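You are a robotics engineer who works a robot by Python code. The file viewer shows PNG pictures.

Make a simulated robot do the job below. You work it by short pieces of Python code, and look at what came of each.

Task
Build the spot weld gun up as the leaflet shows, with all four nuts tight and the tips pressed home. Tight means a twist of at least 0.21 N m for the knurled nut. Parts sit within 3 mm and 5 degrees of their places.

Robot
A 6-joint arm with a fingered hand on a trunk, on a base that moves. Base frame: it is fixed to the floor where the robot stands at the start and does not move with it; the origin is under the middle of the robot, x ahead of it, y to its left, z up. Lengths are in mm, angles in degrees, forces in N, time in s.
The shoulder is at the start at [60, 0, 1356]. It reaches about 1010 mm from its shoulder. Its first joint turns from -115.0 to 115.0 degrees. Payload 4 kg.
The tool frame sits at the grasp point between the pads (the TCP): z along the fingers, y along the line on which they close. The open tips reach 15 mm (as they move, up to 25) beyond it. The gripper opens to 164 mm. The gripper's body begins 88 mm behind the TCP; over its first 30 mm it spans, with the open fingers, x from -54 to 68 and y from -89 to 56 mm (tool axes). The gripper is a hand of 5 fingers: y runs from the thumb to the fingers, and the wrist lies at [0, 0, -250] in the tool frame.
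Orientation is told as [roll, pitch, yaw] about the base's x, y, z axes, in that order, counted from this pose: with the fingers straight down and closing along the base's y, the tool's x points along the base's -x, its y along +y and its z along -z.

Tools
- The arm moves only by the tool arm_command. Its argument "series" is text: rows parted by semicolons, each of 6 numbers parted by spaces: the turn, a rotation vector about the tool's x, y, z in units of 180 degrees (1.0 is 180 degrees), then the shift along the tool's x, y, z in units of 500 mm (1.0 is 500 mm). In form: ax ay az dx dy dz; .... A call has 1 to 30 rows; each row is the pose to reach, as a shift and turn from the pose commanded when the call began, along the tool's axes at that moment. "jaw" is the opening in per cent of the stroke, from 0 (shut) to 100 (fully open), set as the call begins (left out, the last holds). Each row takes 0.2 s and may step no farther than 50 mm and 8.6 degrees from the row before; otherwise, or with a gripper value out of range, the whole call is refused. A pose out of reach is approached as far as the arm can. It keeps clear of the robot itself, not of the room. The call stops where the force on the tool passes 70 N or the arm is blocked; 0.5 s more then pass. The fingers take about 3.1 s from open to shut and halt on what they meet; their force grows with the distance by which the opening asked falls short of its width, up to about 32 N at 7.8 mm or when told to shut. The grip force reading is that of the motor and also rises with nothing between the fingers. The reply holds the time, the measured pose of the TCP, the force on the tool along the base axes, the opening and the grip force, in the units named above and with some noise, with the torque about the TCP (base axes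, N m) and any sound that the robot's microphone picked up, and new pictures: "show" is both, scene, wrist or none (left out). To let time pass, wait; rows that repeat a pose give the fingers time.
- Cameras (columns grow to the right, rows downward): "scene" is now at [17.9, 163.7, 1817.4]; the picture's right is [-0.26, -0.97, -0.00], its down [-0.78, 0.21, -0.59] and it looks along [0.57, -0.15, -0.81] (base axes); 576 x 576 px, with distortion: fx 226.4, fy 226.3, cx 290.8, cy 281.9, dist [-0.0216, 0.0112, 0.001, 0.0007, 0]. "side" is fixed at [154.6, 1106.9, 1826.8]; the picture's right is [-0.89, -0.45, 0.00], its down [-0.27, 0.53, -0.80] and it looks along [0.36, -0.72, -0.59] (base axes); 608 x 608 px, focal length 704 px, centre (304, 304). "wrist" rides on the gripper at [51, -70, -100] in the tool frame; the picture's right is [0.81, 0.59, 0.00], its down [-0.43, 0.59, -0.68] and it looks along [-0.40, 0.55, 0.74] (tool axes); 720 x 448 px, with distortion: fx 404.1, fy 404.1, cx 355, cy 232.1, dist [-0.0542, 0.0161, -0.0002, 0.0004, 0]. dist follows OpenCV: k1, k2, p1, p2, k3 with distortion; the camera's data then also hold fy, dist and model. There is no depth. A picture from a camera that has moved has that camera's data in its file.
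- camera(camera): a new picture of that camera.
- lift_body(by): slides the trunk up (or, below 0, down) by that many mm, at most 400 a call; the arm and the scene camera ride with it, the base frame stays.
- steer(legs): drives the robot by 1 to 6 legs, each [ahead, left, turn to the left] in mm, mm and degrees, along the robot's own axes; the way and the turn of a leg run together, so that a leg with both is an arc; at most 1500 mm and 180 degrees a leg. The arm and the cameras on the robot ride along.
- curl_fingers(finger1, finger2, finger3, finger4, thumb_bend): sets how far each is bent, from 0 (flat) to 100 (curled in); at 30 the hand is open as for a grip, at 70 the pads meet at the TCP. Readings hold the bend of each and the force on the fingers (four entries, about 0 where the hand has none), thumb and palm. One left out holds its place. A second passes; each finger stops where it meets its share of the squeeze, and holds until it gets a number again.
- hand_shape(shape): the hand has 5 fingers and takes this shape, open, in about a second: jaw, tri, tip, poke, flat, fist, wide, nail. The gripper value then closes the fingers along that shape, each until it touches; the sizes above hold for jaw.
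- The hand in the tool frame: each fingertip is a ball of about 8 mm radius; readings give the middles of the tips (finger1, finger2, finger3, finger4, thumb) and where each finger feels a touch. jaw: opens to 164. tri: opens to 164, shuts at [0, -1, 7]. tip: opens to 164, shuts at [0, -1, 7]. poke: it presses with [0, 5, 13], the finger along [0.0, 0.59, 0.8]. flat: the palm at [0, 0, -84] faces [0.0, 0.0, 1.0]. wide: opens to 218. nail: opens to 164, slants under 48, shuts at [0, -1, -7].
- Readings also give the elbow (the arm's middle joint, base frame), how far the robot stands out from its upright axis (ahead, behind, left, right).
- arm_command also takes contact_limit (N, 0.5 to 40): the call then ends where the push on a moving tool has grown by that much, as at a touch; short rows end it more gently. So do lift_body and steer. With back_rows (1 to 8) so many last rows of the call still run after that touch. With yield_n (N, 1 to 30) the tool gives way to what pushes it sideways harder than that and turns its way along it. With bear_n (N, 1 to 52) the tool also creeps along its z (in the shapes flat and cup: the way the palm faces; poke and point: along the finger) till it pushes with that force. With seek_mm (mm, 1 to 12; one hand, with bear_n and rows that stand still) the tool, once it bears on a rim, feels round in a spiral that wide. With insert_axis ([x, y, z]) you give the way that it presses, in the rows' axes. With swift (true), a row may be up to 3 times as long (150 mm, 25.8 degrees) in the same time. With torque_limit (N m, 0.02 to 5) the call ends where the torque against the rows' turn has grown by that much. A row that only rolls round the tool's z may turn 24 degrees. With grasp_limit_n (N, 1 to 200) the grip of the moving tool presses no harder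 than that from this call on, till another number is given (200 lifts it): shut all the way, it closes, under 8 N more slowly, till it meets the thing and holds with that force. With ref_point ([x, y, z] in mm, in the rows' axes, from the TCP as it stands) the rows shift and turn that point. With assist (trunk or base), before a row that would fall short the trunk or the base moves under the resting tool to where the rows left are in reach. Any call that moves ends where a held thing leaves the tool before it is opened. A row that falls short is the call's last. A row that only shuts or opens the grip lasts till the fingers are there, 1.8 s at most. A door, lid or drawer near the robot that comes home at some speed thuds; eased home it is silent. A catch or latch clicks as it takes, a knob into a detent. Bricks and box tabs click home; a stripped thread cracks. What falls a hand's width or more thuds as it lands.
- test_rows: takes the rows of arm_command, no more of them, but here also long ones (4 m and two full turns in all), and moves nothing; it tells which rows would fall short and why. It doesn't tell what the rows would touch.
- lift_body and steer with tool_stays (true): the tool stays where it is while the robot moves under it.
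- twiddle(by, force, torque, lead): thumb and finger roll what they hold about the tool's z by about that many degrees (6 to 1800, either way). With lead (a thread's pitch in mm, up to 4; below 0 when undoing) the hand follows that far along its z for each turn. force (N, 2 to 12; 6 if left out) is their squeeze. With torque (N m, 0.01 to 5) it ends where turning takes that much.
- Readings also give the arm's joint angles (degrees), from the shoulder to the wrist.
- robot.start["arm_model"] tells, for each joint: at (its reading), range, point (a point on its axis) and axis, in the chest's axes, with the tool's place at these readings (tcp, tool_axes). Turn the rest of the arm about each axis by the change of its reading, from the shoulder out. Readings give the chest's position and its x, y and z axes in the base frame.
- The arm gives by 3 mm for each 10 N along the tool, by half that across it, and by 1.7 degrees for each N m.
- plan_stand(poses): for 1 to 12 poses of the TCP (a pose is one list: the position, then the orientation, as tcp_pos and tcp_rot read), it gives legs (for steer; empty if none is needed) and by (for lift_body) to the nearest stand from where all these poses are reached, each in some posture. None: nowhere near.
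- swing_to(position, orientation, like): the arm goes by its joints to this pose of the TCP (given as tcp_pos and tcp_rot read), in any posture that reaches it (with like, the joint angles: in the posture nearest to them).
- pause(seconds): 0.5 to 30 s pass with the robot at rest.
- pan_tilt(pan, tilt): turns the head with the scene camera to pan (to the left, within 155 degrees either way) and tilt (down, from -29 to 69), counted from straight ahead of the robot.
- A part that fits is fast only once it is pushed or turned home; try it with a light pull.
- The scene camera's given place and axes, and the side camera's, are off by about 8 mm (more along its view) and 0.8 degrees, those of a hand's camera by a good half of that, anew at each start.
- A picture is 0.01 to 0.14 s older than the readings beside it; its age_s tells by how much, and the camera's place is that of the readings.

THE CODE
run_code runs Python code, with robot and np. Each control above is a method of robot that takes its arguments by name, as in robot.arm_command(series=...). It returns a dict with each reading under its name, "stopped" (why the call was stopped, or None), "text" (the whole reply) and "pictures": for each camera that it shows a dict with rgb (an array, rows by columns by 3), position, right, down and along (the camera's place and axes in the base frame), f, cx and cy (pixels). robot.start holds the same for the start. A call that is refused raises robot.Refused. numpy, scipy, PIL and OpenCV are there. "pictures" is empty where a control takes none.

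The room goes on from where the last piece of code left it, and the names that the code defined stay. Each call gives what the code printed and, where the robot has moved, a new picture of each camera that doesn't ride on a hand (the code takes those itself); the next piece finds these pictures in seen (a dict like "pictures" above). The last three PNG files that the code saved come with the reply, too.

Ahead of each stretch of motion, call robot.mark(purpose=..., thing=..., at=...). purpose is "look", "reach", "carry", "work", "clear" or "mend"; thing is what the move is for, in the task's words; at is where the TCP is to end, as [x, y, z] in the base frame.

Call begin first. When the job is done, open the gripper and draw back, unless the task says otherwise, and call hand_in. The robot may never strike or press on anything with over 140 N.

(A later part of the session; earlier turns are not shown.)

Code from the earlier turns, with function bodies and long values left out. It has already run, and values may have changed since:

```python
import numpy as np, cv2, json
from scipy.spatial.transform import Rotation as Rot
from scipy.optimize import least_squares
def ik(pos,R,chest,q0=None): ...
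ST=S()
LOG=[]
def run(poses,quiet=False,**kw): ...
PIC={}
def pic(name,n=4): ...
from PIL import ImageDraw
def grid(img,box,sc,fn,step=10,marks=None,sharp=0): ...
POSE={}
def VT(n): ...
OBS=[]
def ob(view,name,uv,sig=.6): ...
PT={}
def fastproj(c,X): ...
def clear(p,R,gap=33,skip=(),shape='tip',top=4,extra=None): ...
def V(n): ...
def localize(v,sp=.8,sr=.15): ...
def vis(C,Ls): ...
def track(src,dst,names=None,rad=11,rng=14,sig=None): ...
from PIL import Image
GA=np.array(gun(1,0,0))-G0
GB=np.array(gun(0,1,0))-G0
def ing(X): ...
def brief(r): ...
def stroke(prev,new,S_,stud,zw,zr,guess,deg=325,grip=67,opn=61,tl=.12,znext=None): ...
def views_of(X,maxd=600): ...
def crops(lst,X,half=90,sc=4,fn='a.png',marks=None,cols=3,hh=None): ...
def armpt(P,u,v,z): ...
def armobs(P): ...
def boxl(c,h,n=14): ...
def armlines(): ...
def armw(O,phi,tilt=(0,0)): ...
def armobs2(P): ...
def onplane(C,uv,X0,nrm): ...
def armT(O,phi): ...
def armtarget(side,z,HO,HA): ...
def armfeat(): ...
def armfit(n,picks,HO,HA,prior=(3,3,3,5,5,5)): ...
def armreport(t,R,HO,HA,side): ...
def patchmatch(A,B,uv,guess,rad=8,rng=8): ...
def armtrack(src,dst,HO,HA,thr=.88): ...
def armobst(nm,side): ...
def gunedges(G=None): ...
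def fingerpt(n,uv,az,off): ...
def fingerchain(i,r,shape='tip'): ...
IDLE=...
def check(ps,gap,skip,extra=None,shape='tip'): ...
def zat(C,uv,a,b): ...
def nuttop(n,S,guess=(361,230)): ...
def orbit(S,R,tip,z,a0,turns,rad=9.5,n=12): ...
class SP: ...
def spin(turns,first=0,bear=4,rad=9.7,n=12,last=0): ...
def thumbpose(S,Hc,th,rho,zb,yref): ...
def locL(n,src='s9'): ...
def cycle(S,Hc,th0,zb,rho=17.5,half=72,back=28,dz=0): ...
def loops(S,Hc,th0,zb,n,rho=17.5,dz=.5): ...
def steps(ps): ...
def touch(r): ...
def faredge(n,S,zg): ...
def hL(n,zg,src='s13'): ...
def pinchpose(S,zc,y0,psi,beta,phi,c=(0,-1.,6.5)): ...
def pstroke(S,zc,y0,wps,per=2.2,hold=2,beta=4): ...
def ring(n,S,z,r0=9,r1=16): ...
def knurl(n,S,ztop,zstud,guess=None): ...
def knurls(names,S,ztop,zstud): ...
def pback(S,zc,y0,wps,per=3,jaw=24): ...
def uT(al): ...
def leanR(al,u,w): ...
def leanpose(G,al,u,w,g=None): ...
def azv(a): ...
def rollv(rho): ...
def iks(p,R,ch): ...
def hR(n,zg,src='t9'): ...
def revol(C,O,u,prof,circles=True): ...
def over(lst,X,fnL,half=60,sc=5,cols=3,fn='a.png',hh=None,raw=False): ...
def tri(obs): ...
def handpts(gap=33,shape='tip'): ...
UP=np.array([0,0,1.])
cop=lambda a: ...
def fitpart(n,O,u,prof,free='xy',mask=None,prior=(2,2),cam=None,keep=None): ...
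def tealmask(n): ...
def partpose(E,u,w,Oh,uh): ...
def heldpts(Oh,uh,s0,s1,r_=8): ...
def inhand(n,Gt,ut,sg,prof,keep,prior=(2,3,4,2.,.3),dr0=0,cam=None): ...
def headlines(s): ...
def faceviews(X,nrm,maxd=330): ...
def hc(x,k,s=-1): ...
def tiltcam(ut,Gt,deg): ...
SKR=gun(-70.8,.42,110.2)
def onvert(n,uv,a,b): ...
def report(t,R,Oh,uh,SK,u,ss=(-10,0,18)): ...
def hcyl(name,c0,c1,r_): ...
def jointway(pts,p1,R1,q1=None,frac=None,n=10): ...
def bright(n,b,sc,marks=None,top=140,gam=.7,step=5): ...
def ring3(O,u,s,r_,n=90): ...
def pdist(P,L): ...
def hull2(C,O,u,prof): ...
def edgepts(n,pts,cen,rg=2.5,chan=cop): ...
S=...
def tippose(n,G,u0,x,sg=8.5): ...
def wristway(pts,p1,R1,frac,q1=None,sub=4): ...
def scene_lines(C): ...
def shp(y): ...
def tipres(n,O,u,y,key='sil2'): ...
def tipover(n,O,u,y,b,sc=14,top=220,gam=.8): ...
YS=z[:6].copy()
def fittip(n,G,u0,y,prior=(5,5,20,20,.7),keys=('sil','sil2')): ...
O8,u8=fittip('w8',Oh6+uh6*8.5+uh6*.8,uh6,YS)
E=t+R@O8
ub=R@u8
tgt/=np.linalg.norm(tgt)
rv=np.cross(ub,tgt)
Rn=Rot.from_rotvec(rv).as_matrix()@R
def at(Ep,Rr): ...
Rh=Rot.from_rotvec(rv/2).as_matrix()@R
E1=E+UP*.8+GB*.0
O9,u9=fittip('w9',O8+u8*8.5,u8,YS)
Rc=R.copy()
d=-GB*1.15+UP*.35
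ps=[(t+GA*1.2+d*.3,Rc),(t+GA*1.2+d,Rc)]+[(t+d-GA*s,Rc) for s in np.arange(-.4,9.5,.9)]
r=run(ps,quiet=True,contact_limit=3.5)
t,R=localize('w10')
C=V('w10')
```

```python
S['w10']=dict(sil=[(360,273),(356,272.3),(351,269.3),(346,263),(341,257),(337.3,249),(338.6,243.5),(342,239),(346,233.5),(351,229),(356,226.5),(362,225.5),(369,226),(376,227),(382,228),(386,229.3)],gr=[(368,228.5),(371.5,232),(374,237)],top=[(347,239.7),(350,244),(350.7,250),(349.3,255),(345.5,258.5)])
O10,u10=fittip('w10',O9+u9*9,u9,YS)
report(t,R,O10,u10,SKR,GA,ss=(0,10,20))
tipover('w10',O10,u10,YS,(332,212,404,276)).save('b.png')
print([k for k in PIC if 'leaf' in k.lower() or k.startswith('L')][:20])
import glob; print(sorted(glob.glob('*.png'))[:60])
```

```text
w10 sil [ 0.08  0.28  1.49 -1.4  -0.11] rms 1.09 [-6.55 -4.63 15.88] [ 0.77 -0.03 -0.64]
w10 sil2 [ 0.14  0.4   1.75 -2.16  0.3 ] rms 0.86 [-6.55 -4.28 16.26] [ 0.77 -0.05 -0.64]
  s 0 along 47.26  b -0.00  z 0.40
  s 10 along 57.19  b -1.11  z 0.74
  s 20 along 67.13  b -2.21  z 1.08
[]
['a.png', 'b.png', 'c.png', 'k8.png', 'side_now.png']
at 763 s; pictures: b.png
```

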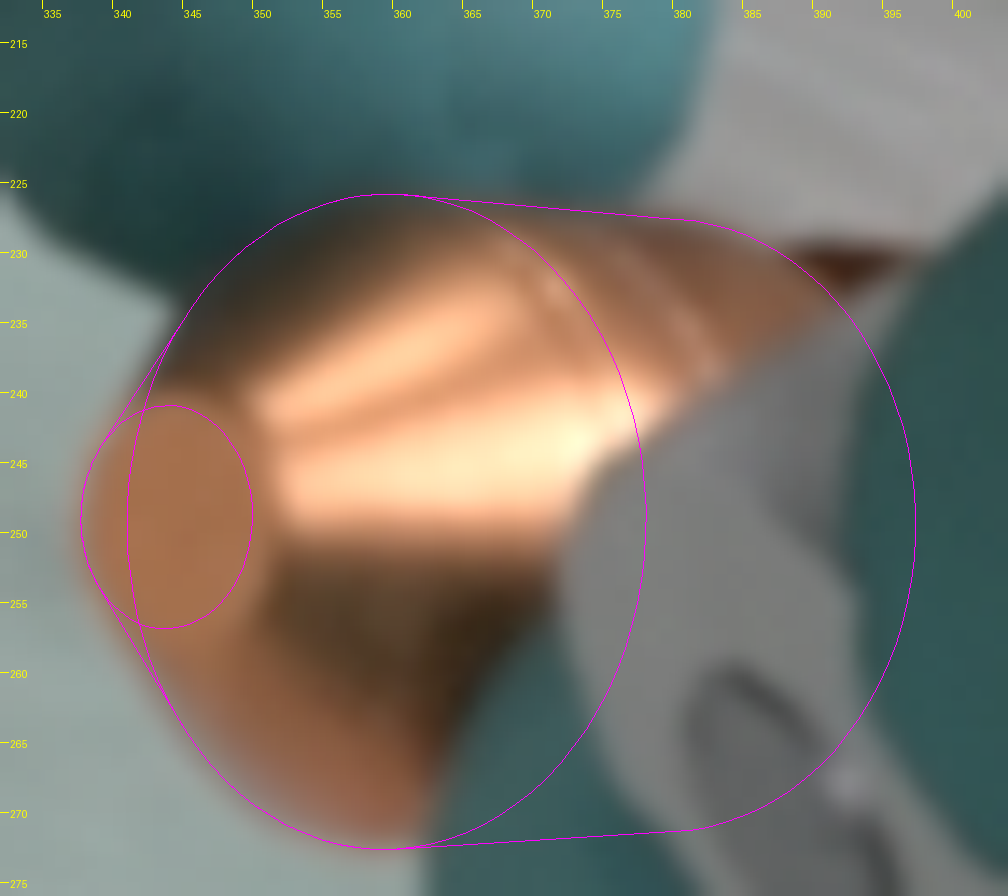

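```python
robot.mark(purpose='mend',thing='pointed tip',at=list(np.round(t+GB*2.3-GA*8,1)))
r=robot.curl_fingers(finger1=0); ST.r=r; brief(r); print(r['fingertips'])
ST.p=t.copy(); ST.R=R.copy(); Rc=R.copy()
ps=[(t+GB*b_-GA*a_-UP*z_,Rc) for b_,a_,z_ in ((.6,0,.05),(1.2,.2,.1),(1.8,.5,.2),(2.3,.9,.25))]+[(t+GB*2.3-UP*.25-GA*s,Rc) for s in np.arange(1.7,9.5,.9)]
r=run(ps,quiet=True,contact_limit=3.5); brief(r); print(touch(r),r['fingertips'])
pic('w11'); track('w10','w11',rad=9,rng=8); t,R=localize('w11'); print(ST.p)
report(t,R,O10,u10,SKR,GA,ss=(0,10,20)); print('F a,b,z',np.array(r['ft_force'])@np.c_[GA,GB,UP])
C=V('w11'); grid(C['rgb'],(60,140,520,420),3,'a.png',step=20,marks=vis(C,scene_lines(C)))
tipover('w11',O10,u10,YS,(332,212,404,276)).save('b.png')
```

```text
t 764.3 | stop None | pos [615.3, 49.5, 1041.9] rot [14.9, -36.6, -98.9] j6 70.0 | F [-1.15, 1.57, 0.21] T [-0.01, 0.01, 0.01] | gap 101.0 bend [0.0, 10.0, 67.0, 100.0, 69.0] ff [0.0, 0.1, 3.0, 0.0, 4.3, 0.0] | 
[[112.9, -35.3, -11.7], [66.3, 92.7, -8.2], [-6.4, 10.6, 7.5], [19.5, 5.3, -46.7], [0.6, -12.0, 8.6]]
t 766.2 | stop stopped in row 7: the force on the tool changed by as much as was asked; the commanded pose now lies on the row's line, as far along as the tool got | pos [616.5, 50.6, 1042.4] rot [14.9, -36.6, -98.9] j6 69.7 | F [-2.9, 1.3, -1.3] T [-0.01, 0.03, -0.04] | gap 101.0 bend [0.0, 10.0, 64.0, 100.0, 69.0] ff [0.0, 0.0, 0.0, 0.0, 3.2, 0.0] | 
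[-, -, -, -, [-1.2, -7.6, 10.1]] [[112.9, -35.3, -11.7], [66.3, 92.7, -8.2], [-15.4, 11.7, 10.2], [19.5, 5.3, -46.7], [0.6, -12.0, 8.6]]
lost bandR1 0.64
w11 corr [ 0.54 -0.27  0.34  0.04  0.04  0.05] res {'bandR4': [0.1, -0.1], 'bandR2': [0.9, -0.1], 'hR100': [-0.8, -0.4], 'bandR3': [-0.1, 0.2], 'studR2': [-0.2, 0.5]}
  pose [ 616.83   49.81 1042.12] [ 14.8  -36.56 -98.77]
[ 616.5   50.6 1042.4]
  s 0 along 46.48  b 0.96  z -0.56
  s 10 along 56.42  b -0.12  z -0.23
  s 20 along 66.35  b -1.20  z 0.09
F a,b,z [ 1.13 -2.97 -1.3 ]
at 766 s; pictures: scene, side, a.png, b.png
```

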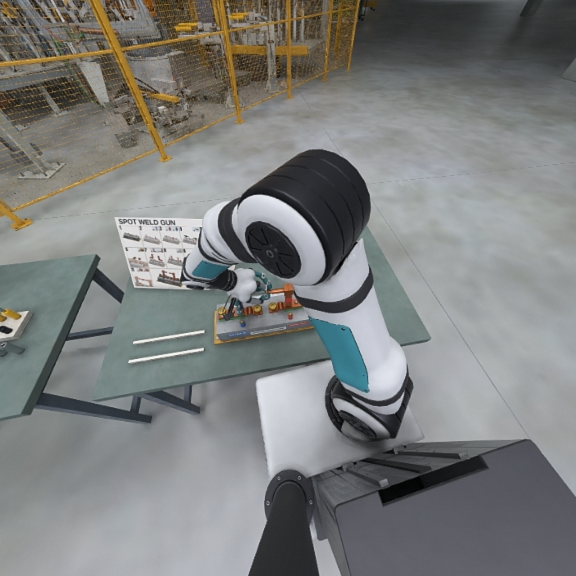

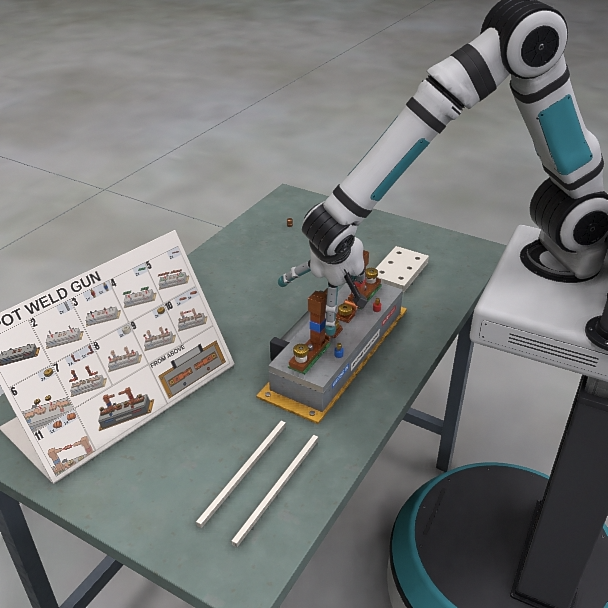

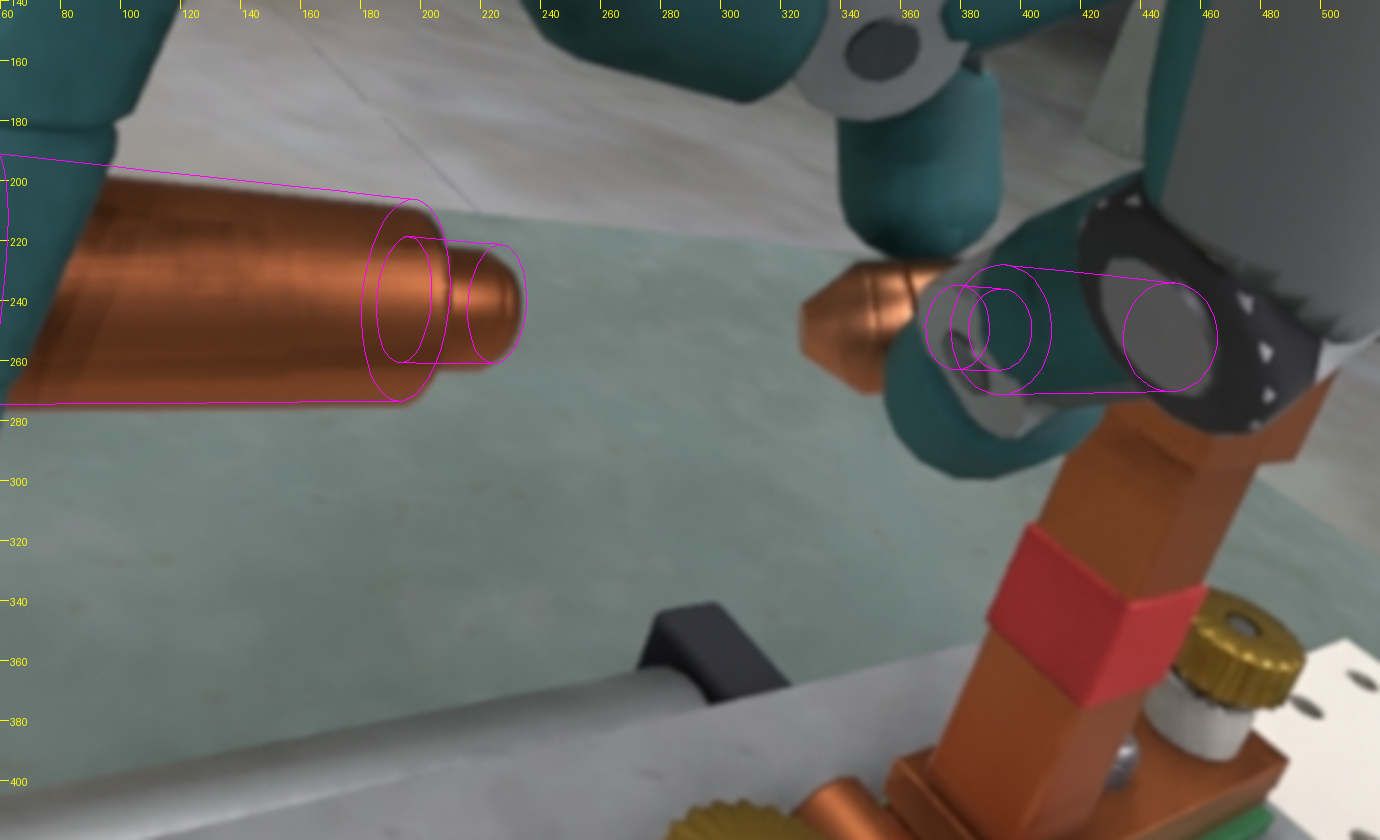

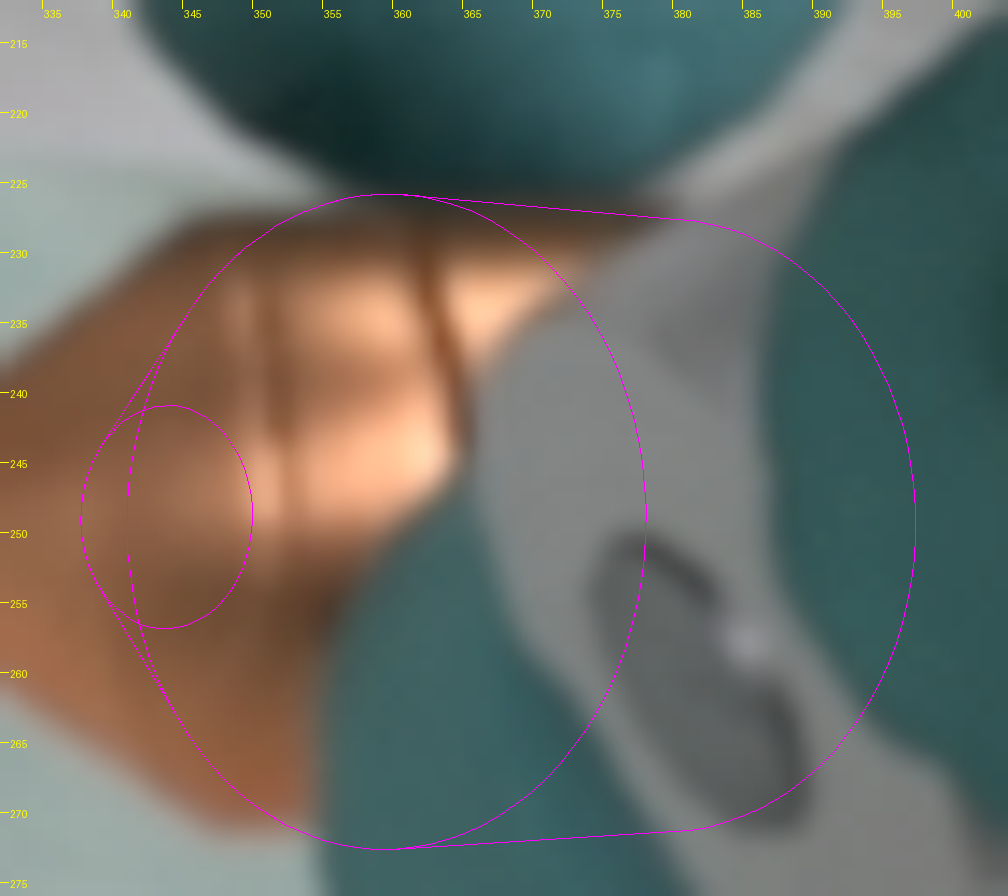

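```python
rc=robot.camera(camera='wrist'); print(rc['text'])
pic('w12'); POSE['w12']=POSE['w11']
bright('w12',(310,190,430,310),8,top=200,gam=.75,step=10).save('a.png')
Image.fromarray(V('w12')['rgb']).resize((1440,896),Image.BICUBIC).save('b.png')
print(np.abs(V('w12')['rgb'].astype(int)-V('w11')['rgb'].astype(int))[200:300,310:420].mean())
M=np.c_[GA,GB,UP]
def g3(x): return np.round((t+R@np.array(x,float)-SKR)@M,1)
print('thumb c',g3([.6,-12,8.6]),'contact',g3([-1.2,-7.6,10.1]),'f3',g3([-15.4,11.7,10.2]),'cam',g3(VT('w12')['position']))
print(R.T@M)
```

```text
taken
1.7812424242424243
thumb c [56.2 -7.4 -0.6] contact [54.1 -2.9  0.2] f3 [43.9 14.9 12.6] cam [156.6 -85.7  40.6]
[[ 0.8   0.08 -0.6 ]
 [ 0.06  0.98  0.21]
 [-0.6   0.2  -0.78]]
at 766 s; pictures: a.png, b.png
```

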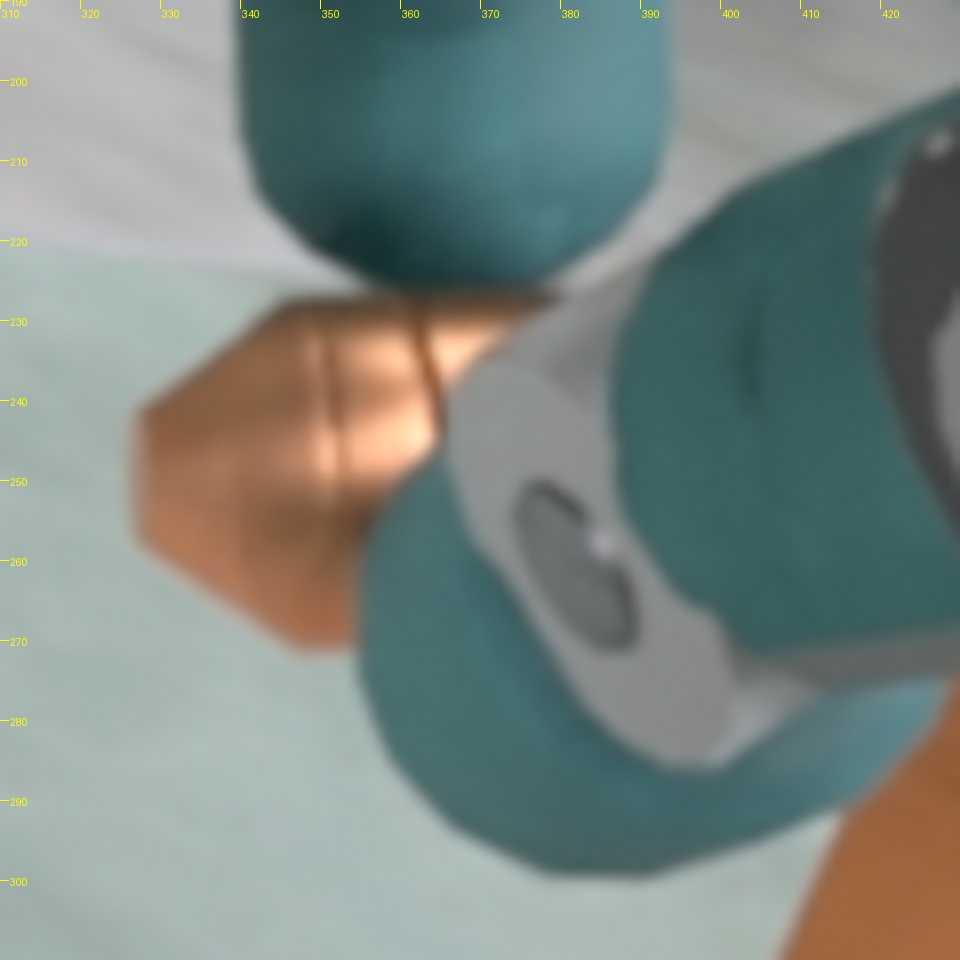

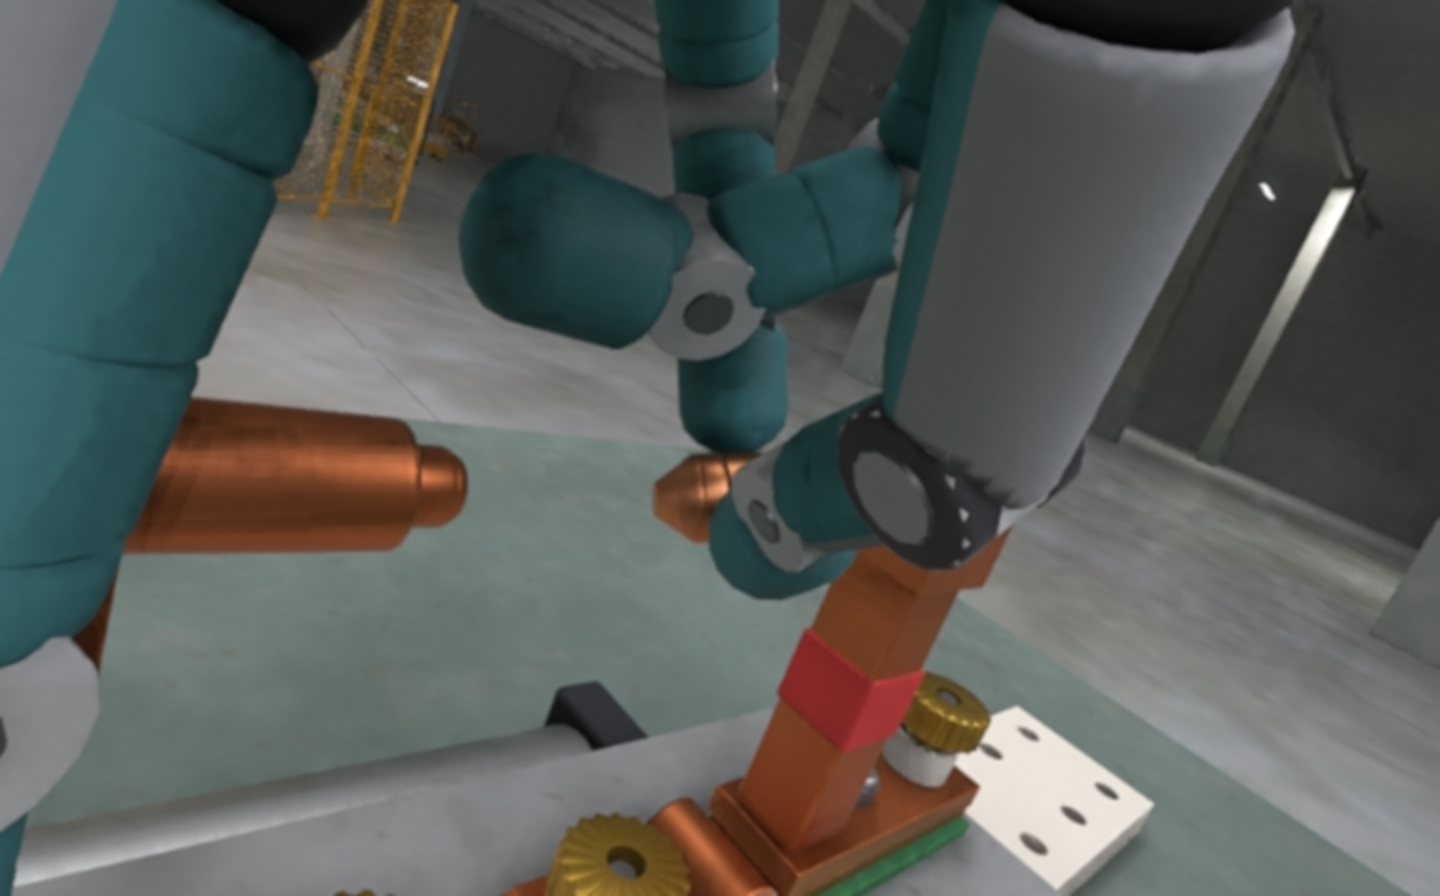

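```python
S['w12']=dict(sil=[(353,271.6),(347,271.5),(342,268),(336,263.8),(330,260),(326.5,255),(326.3,249),(326.8,243.5),(331,238.7),(337,233.8),(342,229.8),(347,227.3),(353,227),(360,226.7),(368,226.6),(375,226.4),(379,226.4)],gr=[],top=[])
C=VT('w12'); 
def ray(C,uv):
    from scipy.optimize import fsolve
    s_=least_squares(lambda x:fastproj(C,C['position']+C['along']*140+C['right']*x[0]+C['down']*x[1])[0]-uv,[0,0]); d=C['along']*140+C['right']*s_.x[0]+C['down']*s_.x[1]; return d/np.linalg.norm(d)
G12=C['position']+ray(C,np.array([358,249]))*143; u0=np.array([.81,.59,0]); 
O12,u12=fittip('w12',G12,u0,YS,prior=(5,5,20,20,6))
print('base',g3(O12),'axis',R@u12@M,'point',g3(O12+u12*20))
for x in ([-15.4,11.7,10.2],[-12.9,17.9,6.9],[-6.4,10.6,7.5],[-6.6,8.8,6.8],[.6,-12,8.6],[-.4,-17.5,9.6]): print(x,fastproj(C,np.array(x,float)),g3(x))
tipover('w12',O12,u12,YS,(320,212,392,276)).save('b.png')
def topview(items,fn,view=(0,1),sc=14,org=(30,25)):
    im=Image.new('RGB',(760,640),'white'); D=ImageDraw.Draw(im)
    f=lambda p:((p[view[0]]-org[0])*sc,(org[1]-p[view[1]])*sc)
    for L,c in items: D.line([f(p) for p in L],fill=c)
    return im
def gcoord(L): return (t+L@R.T-SKR)@M
items=[]
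for s,r_ in [(30,8),(39.7,8),(39.7,5),(46.5,5),(47.7,3.8)]: items.append((ring3(np.zeros(3),np.array([1.,0,0]),s,r_),'black'))
for s,r_ in shp(YS)+[(0,5.2),(8,5.2)]: items.append((gcoord(ring3(O12,u12,s,r_)),'orange'))
for x,c in (([.6,-12,8.6],'blue'),([-15.4,11.7,10.2],'green')):
    for ax in np.eye(3): items.append((ring3(g3(x),ax,0,8),c))
W=Image.new('RGB',(1520,640)); W.paste(topview(items,None),(0,0)); W.paste(topview(items,None,view=(0,2)),(760,0)); W.save('a.png')
```

```text
w12 sil [ 0.04  0.13  1.36 -5.6  -0.02] rms 1.27 [-6.64 -5.8  14.13] [ 0.85  0.52 -0.06]
w12 sil2 [ 0.03 -0.    3.22 -5.53  0.54] rms 1.25 [-7.06 -5.41 14.39] [ 0.86  0.5  -0.04]
base [47.3 -0.5  0.8] axis [ 0.75  0.56 -0.37] point [62.2 10.6 -6.5]
[-15.4, 11.7, 10.2] [[371.59 201.93]] [43.9 14.9 12.6]
[-12.9, 17.9, 6.9] [[356.57 189.3 ]] [48.2 20.5 14.9]
[-6.4, 10.6, 7.5] [[353.76 208.92]] [52.6 14.   9.1]
[-6.6, 8.8, 6.8] [[357.04 210.23]] [52.8 12.1  9.4]
[0.6, -12, 8.6] [[376.19 260.22]] [56.2 -7.4 -0.6]
[-0.4, -17.5, 9.6] [[388.89 271.55]] [ 54.5 -12.6  -1.9]
at 766 s; pictures: b.png, a.png
```

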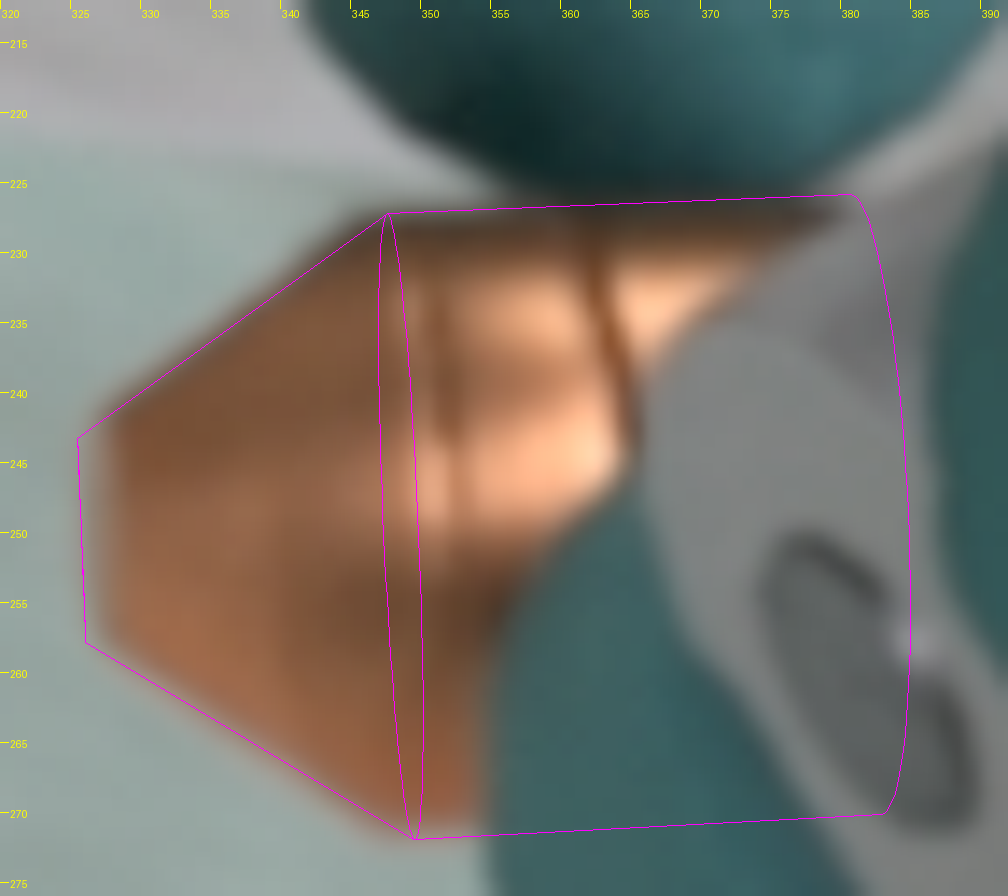

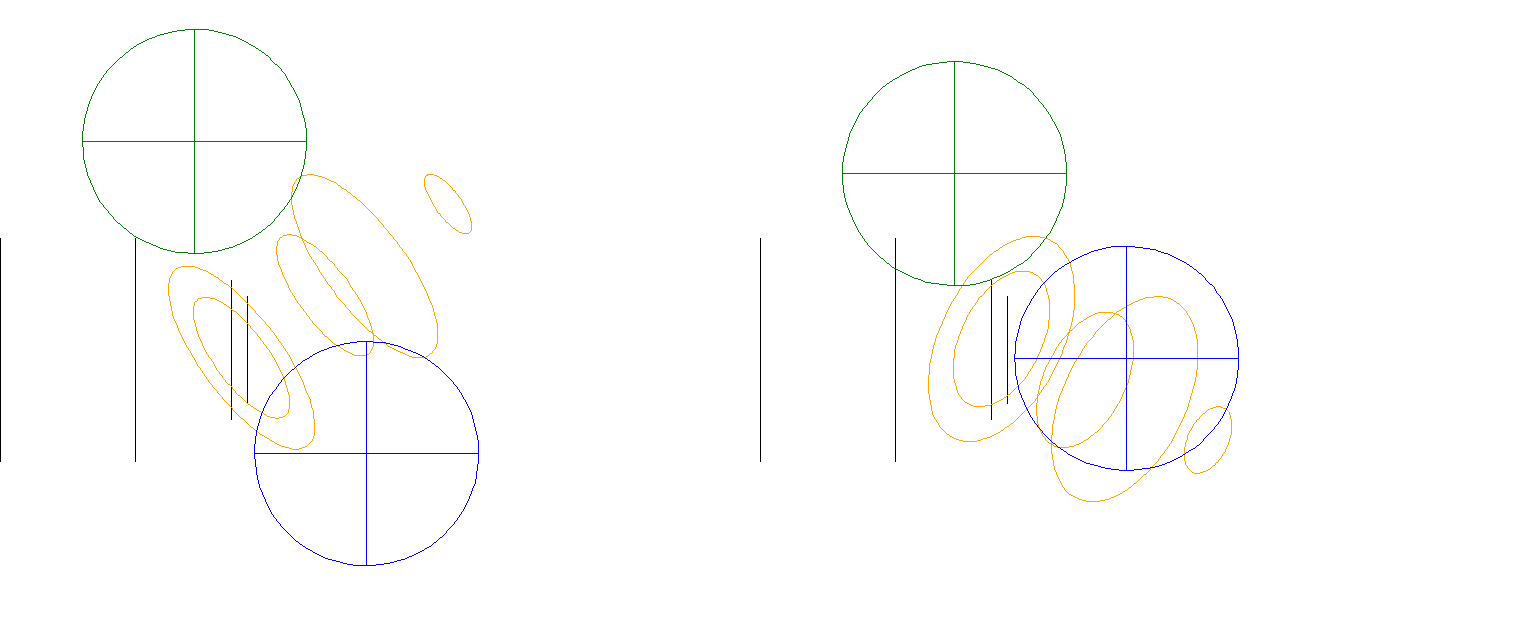

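```python
Tt=np.array([.6,-12,8.6]); Fn=np.array([-8.3,12.3,7.3]); Fc=np.array([-15.4,11.7,10.2])
vv=G12-VT('w12')['position']; vv/=np.linalg.norm(vv)
def perp(x,O,u): d=x-O; return d-u*(d@u),d@u
for dd in (0,1,2,3): e,s=perp(Tt,O12+vv*dd,u12); print(dd,np.linalg.norm(e).round(1),s.round(1),g3(O12+vv*dd),np.linalg.norm(perp(np.array([-1.2,-7.6,10.1]),O12+vv*dd,u12)[0]).round(1))
Ob=t+R@(O12+vv*2.0); ub=R@u12
e,s=perp(t+R@Tt,Ob,ub); Cc=Ob+ub*s+e/np.linalg.norm(e)*8; print('contact',np.round((Cc-SKR)@M,1))
print(IDLE)
def rotabout(om,Cp,p=None,Rr=None):
    p=t if p is None else p; Rr=R if Rr is None else Rr
    Q=Rot.from_rotvec(M@np.radians(om)).as_matrix(); return Cp+Q@(p-Cp),Q@Rr
ch=np.array(ST.r['chest position']); q0=np.array(ST.r['joint angles'])
for om in [(0,0,0),(-10,-8,0),(-15,-10,0),(-20,-15,0),(-20,0,0),(-25,-5,0),(-20,-10,0),(-15,-20,0),(-10,-25,0),(-22,-18,3)]:
    p,Rr=rotabout(om,Cc); T_=p+Rr@Tt; F_=p+Rr@Fn; d=F_-T_; d/=np.linalg.norm(d); n=np.cross(d,ub); n/=np.linalg.norm(n)
    eF,sF=perp(F_,Ob,ub); eT,sT=perp(T_,Ob,ub); q,ok=ik(p,Rr,ch,q0)
    print(om,'h %.1f'%((Ob-T_)@n),'T r,s %.1f %.1f'%(np.linalg.norm(eT),sT),'F r,s %.1f %.1f'%(np.linalg.norm(eF),sF),'Fc r %.1f'%np.linalg.norm(perp(p+Rr@Fc,Ob,ub)[0]),q.round(),ok,clear(p,Rr,20,(),'two',4))
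```

```text
0 10.8 3.4 [47.3 -0.5  0.8] 6.1
1 11.7 3.5 [46.5  0.1  0.5] 7.1
2 12.7 3.6 [45.8  0.7  0.2] 8.0
3 13.6 3.6 [45.1  1.3 -0.1] 9.0
contact [53.4 -3.6 -0.8]
{0: [(45, -100), (86, -58), (105, -33), (119, -11)], 18: [(45, -100), (81.5, -51), (97, -21), (105, -1.5)], 27: [(45, -100), (76, -46), (88, -15), (94, 5)], 8: [(45, -100), (84, -55), (102, -27), (114, -7)]}
(0, 0, 0) h -7.5 T r,s 12.7 3.6 F r,s 17.0 8.4 Fc r 18.8 [-42.  21.   0. 119. -38.  65.  70.] True [(1.3, 'shankR', 'th'), (2.1, 'aLhead', 'f1'), (4.2, 'aLpost', 'f1'), (14.2, 'shankL', 'f1')]
(-10, -8, 0) h -8.6 T r,s 12.6 3.9 F r,s 18.6 7.3 Fc r 20.2 [-47.  25.   0. 120. -47.  71.  84.] True [(-5.0, 'aLpost', 'f1'), (1.2, 'shankR', 'th'), (1.5, 'aLhead', 'f1'), (10.4, 'aLfoot', 'f1')]
(-15, -10, 0) h -9.1 T r,s 12.5 4.1 F r,s 19.4 6.5 Fc r 20.7 [-49.  26.   0. 120. -51.  72.  91.] True [(-7.6, 'aLpost', 'f1'), (1.0, 'shankR', 'th'), (1.3, 'aLhead', 'f1'), (6.9, 'bumpL', 'f1')]
(-20, -15, 0) h -9.5 T r,s 12.4 4.3 F r,s 20.3 6.3 Fc r 21.6 [-51.  30.   0. 120. -54.  77.  97.] True [(-8.0, 'aLpost', 'f1'), (-2.0, 'bumpL', 'f1'), (0.6, 'shankR', 'th'), (2.1, 'aLhead', 'f1')]
(-20, 0, 0) h -9.1 T r,s 12.6 4.1 F r,s 19.5 3.5 Fc r 19.7 [-48.  19.   0. 127. -54.  63.  98.] True [(-14.5, 'aLpost', 'f1'), (-2.2, 'aLhead', 'f1'), (1.0, 'shankR', 'th'), (12.7, 'shankL', 'f1')]
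(-25, -5, 0) h -9.6 T r,s 12.4 4.4 F r,s 20.3 3.1 Fc r 20.5 [-51.  23.   0. 126. -58.  68. 105.] True [(-13.4, 'aLpost', 'f1'), (-0.9, 'aLhead', 'f1'), (0.7, 'shankR', 'th'), (13.5, 'shankL', 'f4')]
(-20, -10, 0) h -9.4 T r,s 12.5 4.3 F r,s 20.1 5.3 Fc r 21.0 [-50.  27.   0. 122. -54.  72.  97.] True [(-9.8, 'aLpost', 'f1'), (0.8, 'shankR', 'th'), (0.9, 'aLhead', 'f1'), (6.8, 'bumpL', 'f1')]
(-15, -20, 0) h -9.3 T r,s 12.4 4.2 F r,s 19.6 8.4 Fc r 21.7 [-50.  33.   0. 116. -52.  81.  91.] True [(-8.5, 'bumpL', 'f1'), (-3.4, 'aLpost', 'f1'), (-1.3, 'shankL', 'f4'), (0.4, 'aLhead', 'palm')]
(-10, -25, 0) h -8.9 T r,s 12.4 4.1 F r,s 18.7 10.4 Fc r 21.6 [-50.  37.   0. 112. -50.  85.  85.] False [(-8.9, 'aLhead', 'palm'), (-8.2, 'bumpL', 'f1'), (-6.5, 'shankL', 'f4'), (-4.2, 'strapL', 'f1')]
(-22, -18, 3) h -9.8 T r,s 12.3 4.1 F r,s 20.7 7.1 Fc r 22.3 [-53.  32.   0. 120. -57.  78.  99.] True [(-7.0, 'bumpL', 'f1'), (-3.4, 'aLpost', 'f1'), (0.1, 'shankR', 'th'), (1.1, 'shankL', 'f4')]
at 766 s; pictures: none, as the robot has not moved
```

```python
for om in [(5,5,0),(10,8,0),(15,10,0),(20,15,0),(20,0,0),(25,5,0),(20,10,0),(15,20,0),(10,25,0),(20,20,0),(20,20,3),(18,25,0)]:
    p,Rr=rotabout(om,Cc); T_=p+Rr@Tt; F_=p+Rr@Fn; d=F_-T_; d/=np.linalg.norm(d); n=np.cross(d,ub); n/=np.linalg.norm(n)
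    eF,sF=perp(F_,Ob,ub); eT,sT=perp(T_,Ob,ub); q,ok=ik(p,Rr,ch,q0)
    print(om,'h %.1f'%((Ob-T_)@n),'T r,s %.1f %.1f'%(np.linalg.norm(eT),sT),'F r,s %.1f %.1f'%(np.linalg.norm(eF),sF),'Fc r %.1f'%np.linalg.norm(perp(p+Rr@Fc,Ob,ub)[0]),np.round((p+Rr@Fc-SKR)@M,1),q.round(),ok,clear(p,Rr,20,(),'two',4))
```

```text
(5, 5, 0) h -6.8 T r,s 12.7 3.3 F r,s 16.1 9.0 Fc r 18.2 [42.8 15.9 10. ] [-38.  19.   0. 118. -32.  63.  61.] True [(1.1, 'shankR', 'th'), (1.9, 'aLhead', 'f1'), (6.6, 'aLpost', 'f1'), (14.2, 'shankL', 'f1')]
(10, 8, 0) h -6.2 T r,s 12.6 3.2 F r,s 15.3 9.8 Fc r 17.8 [42.3 16.8  7.7] [-36.  19.   0. 117. -27.  63.  54.] True [(0.9, 'shankR', 'th'), (1.6, 'aLhead', 'f1'), (8.7, 'aLpost', 'f1'), (14.0, 'shankL', 'f1')]
(15, 10, 0) h -5.5 T r,s 12.5 3.1 F r,s 14.6 10.7 Fc r 17.4 [42.1 17.5  5.5] [-33.  20.   0. 115. -23.  64.  47.] True [(0.6, 'shankR', 'th'), (1.5, 'aLhead', 'f1'), (10.9, 'aLpost', 'f1'), (14.0, 'shankL', 'f1')]
(20, 15, 0) h -4.7 T r,s 12.4 2.8 F r,s 13.8 11.4 Fc r 17.0 [41.6 17.9  2.7] [-30.  20.   0. 114. -16.  64.  38.] True [(0.1, 'shankR', 'th'), (2.7, 'aLhead', 'f1'), (14.5, 'aLpost', 'f1'), (15.2, 'shankL', 'f1')]
(20, 0, 0) h -5.2 T r,s 12.6 3.3 F r,s 13.7 12.6 Fc r 17.4 [43.9 18.3  5.4] [-36.  27.   0. 108. -25.  75.  47.] True [(-1.8, 'aLhead', 'f1'), (0.8, 'shankR', 'th'), (10.5, 'aLpost', 'f1'), (12.2, 'shankL', 'f1')]
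(25, 5, 0) h -4.4 T r,s 12.4 3.1 F r,s 13.0 13.1 Fc r 16.9 [43.1 18.6  2.7] [-33.  27.   0. 107. -20.  74.  39.] True [(-0.5, 'aLhead', 'f1'), (0.3, 'shankR', 'th'), (13.2, 'shankL', 'f1'), (13.5, 'aLpost', 'f1')]
(20, 10, 0) h -4.9 T r,s 12.5 3.0 F r,s 13.8 11.8 Fc r 17.1 [42.3 18.   3.7] [-32.  22.   0. 112. -20.  68.  42.] True [(0.4, 'shankR', 'th'), (1.4, 'aLhead', 'f1'), (13.1, 'aLpost', 'f1'), (14.1, 'shankL', 'f1')]
(15, 20, 0) h -5.1 T r,s 12.4 2.7 F r,s 14.5 9.9 Fc r 17.1 [40.8 17.2  3.4] [-29.  16.   0. 118. -16.  58.  40.] True [(0.2, 'shankR', 'th'), (3.3, 'aLhead', 'f1'), (13.0, 'aLpost', 'f1'), (16.1, 'shankL', 'f1')]
(10, 25, 0) h -5.3 T r,s 12.4 2.6 F r,s 15.1 8.3 Fc r 17.1 [39.8 16.5  4. ] [-28.  11.   0. 123. -15.  50.  41.] True [(0.3, 'shankR', 'th'), (3.4, 'aLhead', 'f1'), (11.3, 'aLpost', 'f1'), (16.8, 'shankL', 'f1')]
(20, 20, 0) h -4.5 T r,s 12.3 2.7 F r,s 13.8 11.0 Fc r 16.9 [41.1 17.7  1.6] [-28.  18.   0. 115. -13.  61.  35.] True [(-0.1, 'shankR', 'th'), (3.9, 'aLhead', 'f1'), (16.0, 'aLpost', 'f1'), (16.7, 'shankL', 'f1')]
(20, 20, 3) h -4.7 T r,s 12.3 2.5 F r,s 13.7 11.9 Fc r 16.8 [42.1 18.3  1.7] [-28.  17.   0. 116. -13.  60.  33.] True [(-0.4, 'shankR', 'th'), (9.0, 'aLhead', 'f1'), (20.6, 'shankL', 'f1'), (21.2, 'aLpost', 'f1')]
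(18, 25, 0) h -4.5 T r,s 12.3 2.5 F r,s 14.1 10.3 Fc r 16.8 [40.4 17.4  1.2] [-26.  15.   0. 118. -10.  57.  32.] True [(-0.2, 'shankR', 'th'), (4.8, 'aLhead', 'f1'), (16.6, 'aLpost', 'f1'), (18.1, 'shankL', 'f1')]
at 766 s; pictures: none, as the robot has not moved
```

```python
r=robot.pause(seconds=0.5); brief(r); ST.r=r; print(np.array(r['mean force'])@M, touch(r), r['fingertips'])
pic('w13',2); POSE['w13']=POSE['w11']
W=Image.new('RGB',(1440,720)); W.paste(bright('w12',(310,190,430,310),6,top=200,gam=.75,step=10),(0,0)); W.paste(bright('w13',(310,190,430,310),6,top=200,gam=.75,step=10),(720,0)); W.save('a.png')
```

```text
t 766.8 | stop None | pos [616.6, 49.9, 1042.4] rot [14.8, -36.6, -98.9] j6 69.7 | F [-2.97, 1.46, -0.02] T [0.02, 0.0, -0.04] | gap 101.0 bend [0.0, 10.0, 67.0, 100.0, 69.0] ff [0.0, 0.1, 1.0, 0.0, 4.1, 0.0] | 
[ 1.29 -3.05 -0.02] [-, -, [-5.1, 6.0, 11.6], -, [-2.7, -8.1, 9.9]] [[112.9, -35.3, -11.7], [66.3, 92.7, -8.2], [-9.4, 11.0, 7.5], [19.5, 5.3, -46.7], [0.6, -12.0, 8.6]]
at 767 s; pictures: scene, side, a.png
```

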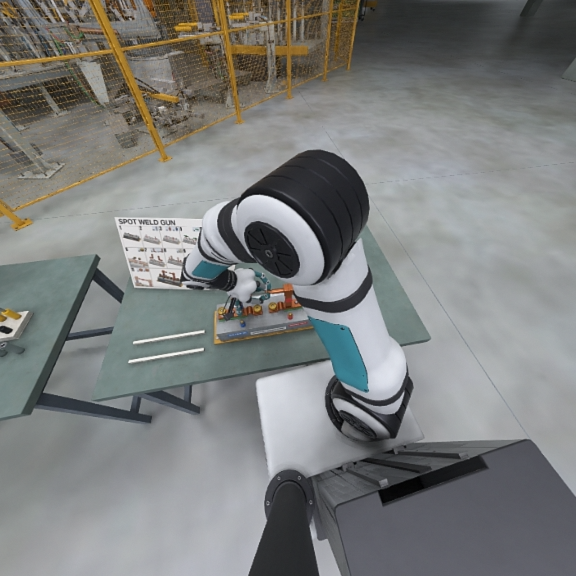

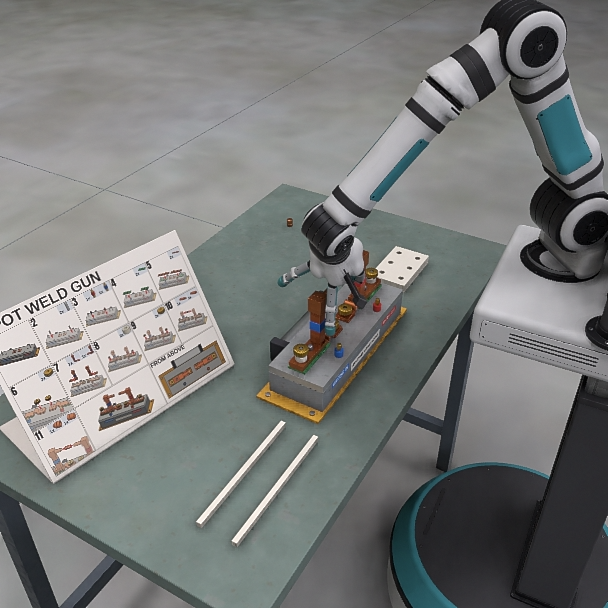

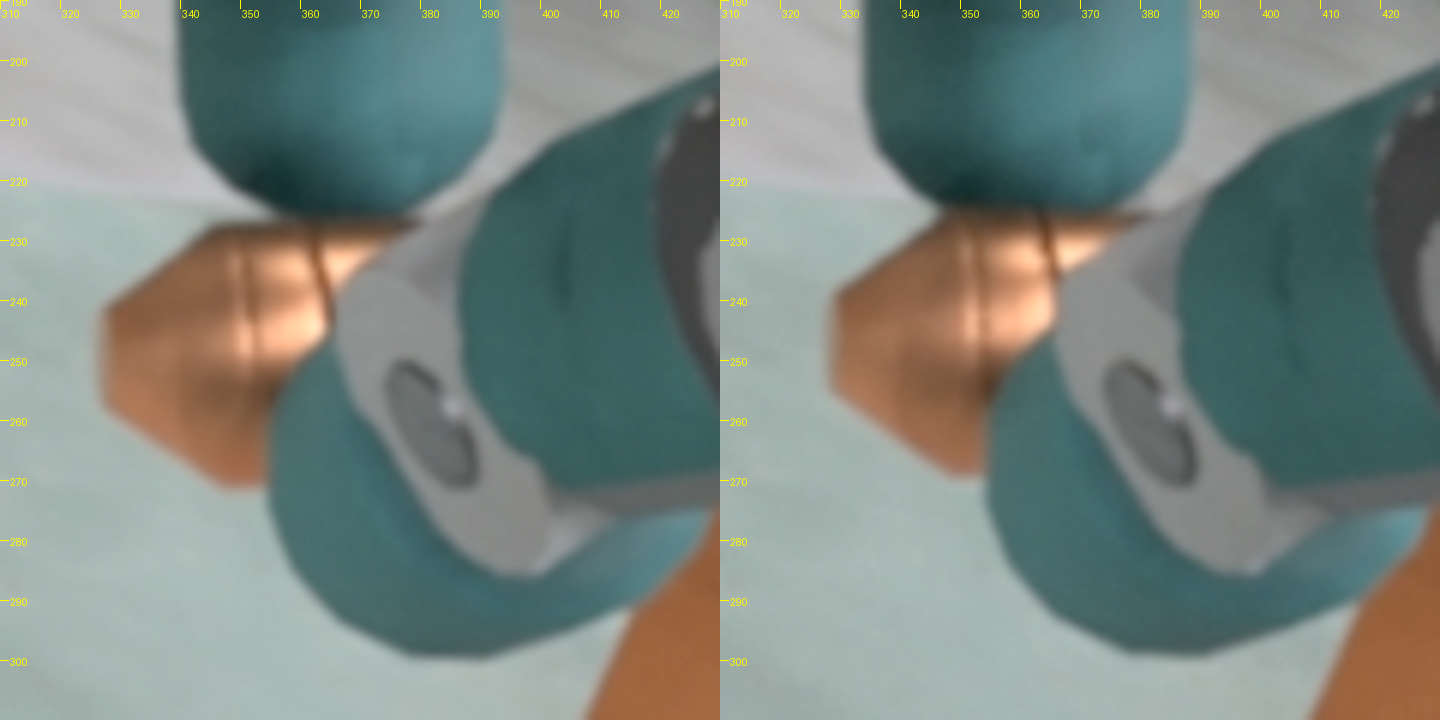

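```python
r=robot.pause(seconds=0.7); brief(r); ST.r=r; print(np.array(r['mean force'])@M, touch(r), r['fingertips'])
pic('w14',2); POSE['w14']=POSE['w11']
W=Image.new('RGB',(1440,720)); W.paste(bright('w13',(310,190,430,310),6,top=200,gam=.75,step=10),(0,0)); W.paste(bright('w14',(310,190,430,310),6,top=200,gam=.75,step=10),(720,0)); W.save('a.png')
```

```text
t 767.5 | stop None | pos [617.0, 50.0, 1042.5] rot [14.9, -36.6, -98.9] j6 69.8 | F [-2.46, 1.64, 0.89] T [0.03, 0.03, -0.04] | gap 100.9 bend [0.0, 10.0, 70.0, 100.0, 69.0] ff [0.0, 0.1, 2.5, 0.1, 4.9, 0.0] | 
[ 1.5  -2.55  0.89] [-, -, [-1.8, 5.0, 9.5], -, [-1.7, -7.4, 10.2]] [[112.9, -35.3, -11.7], [66.3, 92.7, -8.2], [-3.6, 8.9, 4.9], [19.5, 5.3, -46.7], [0.3, -14.3, 8.9]]
at 767 s; pictures: scene, side, a.png
```

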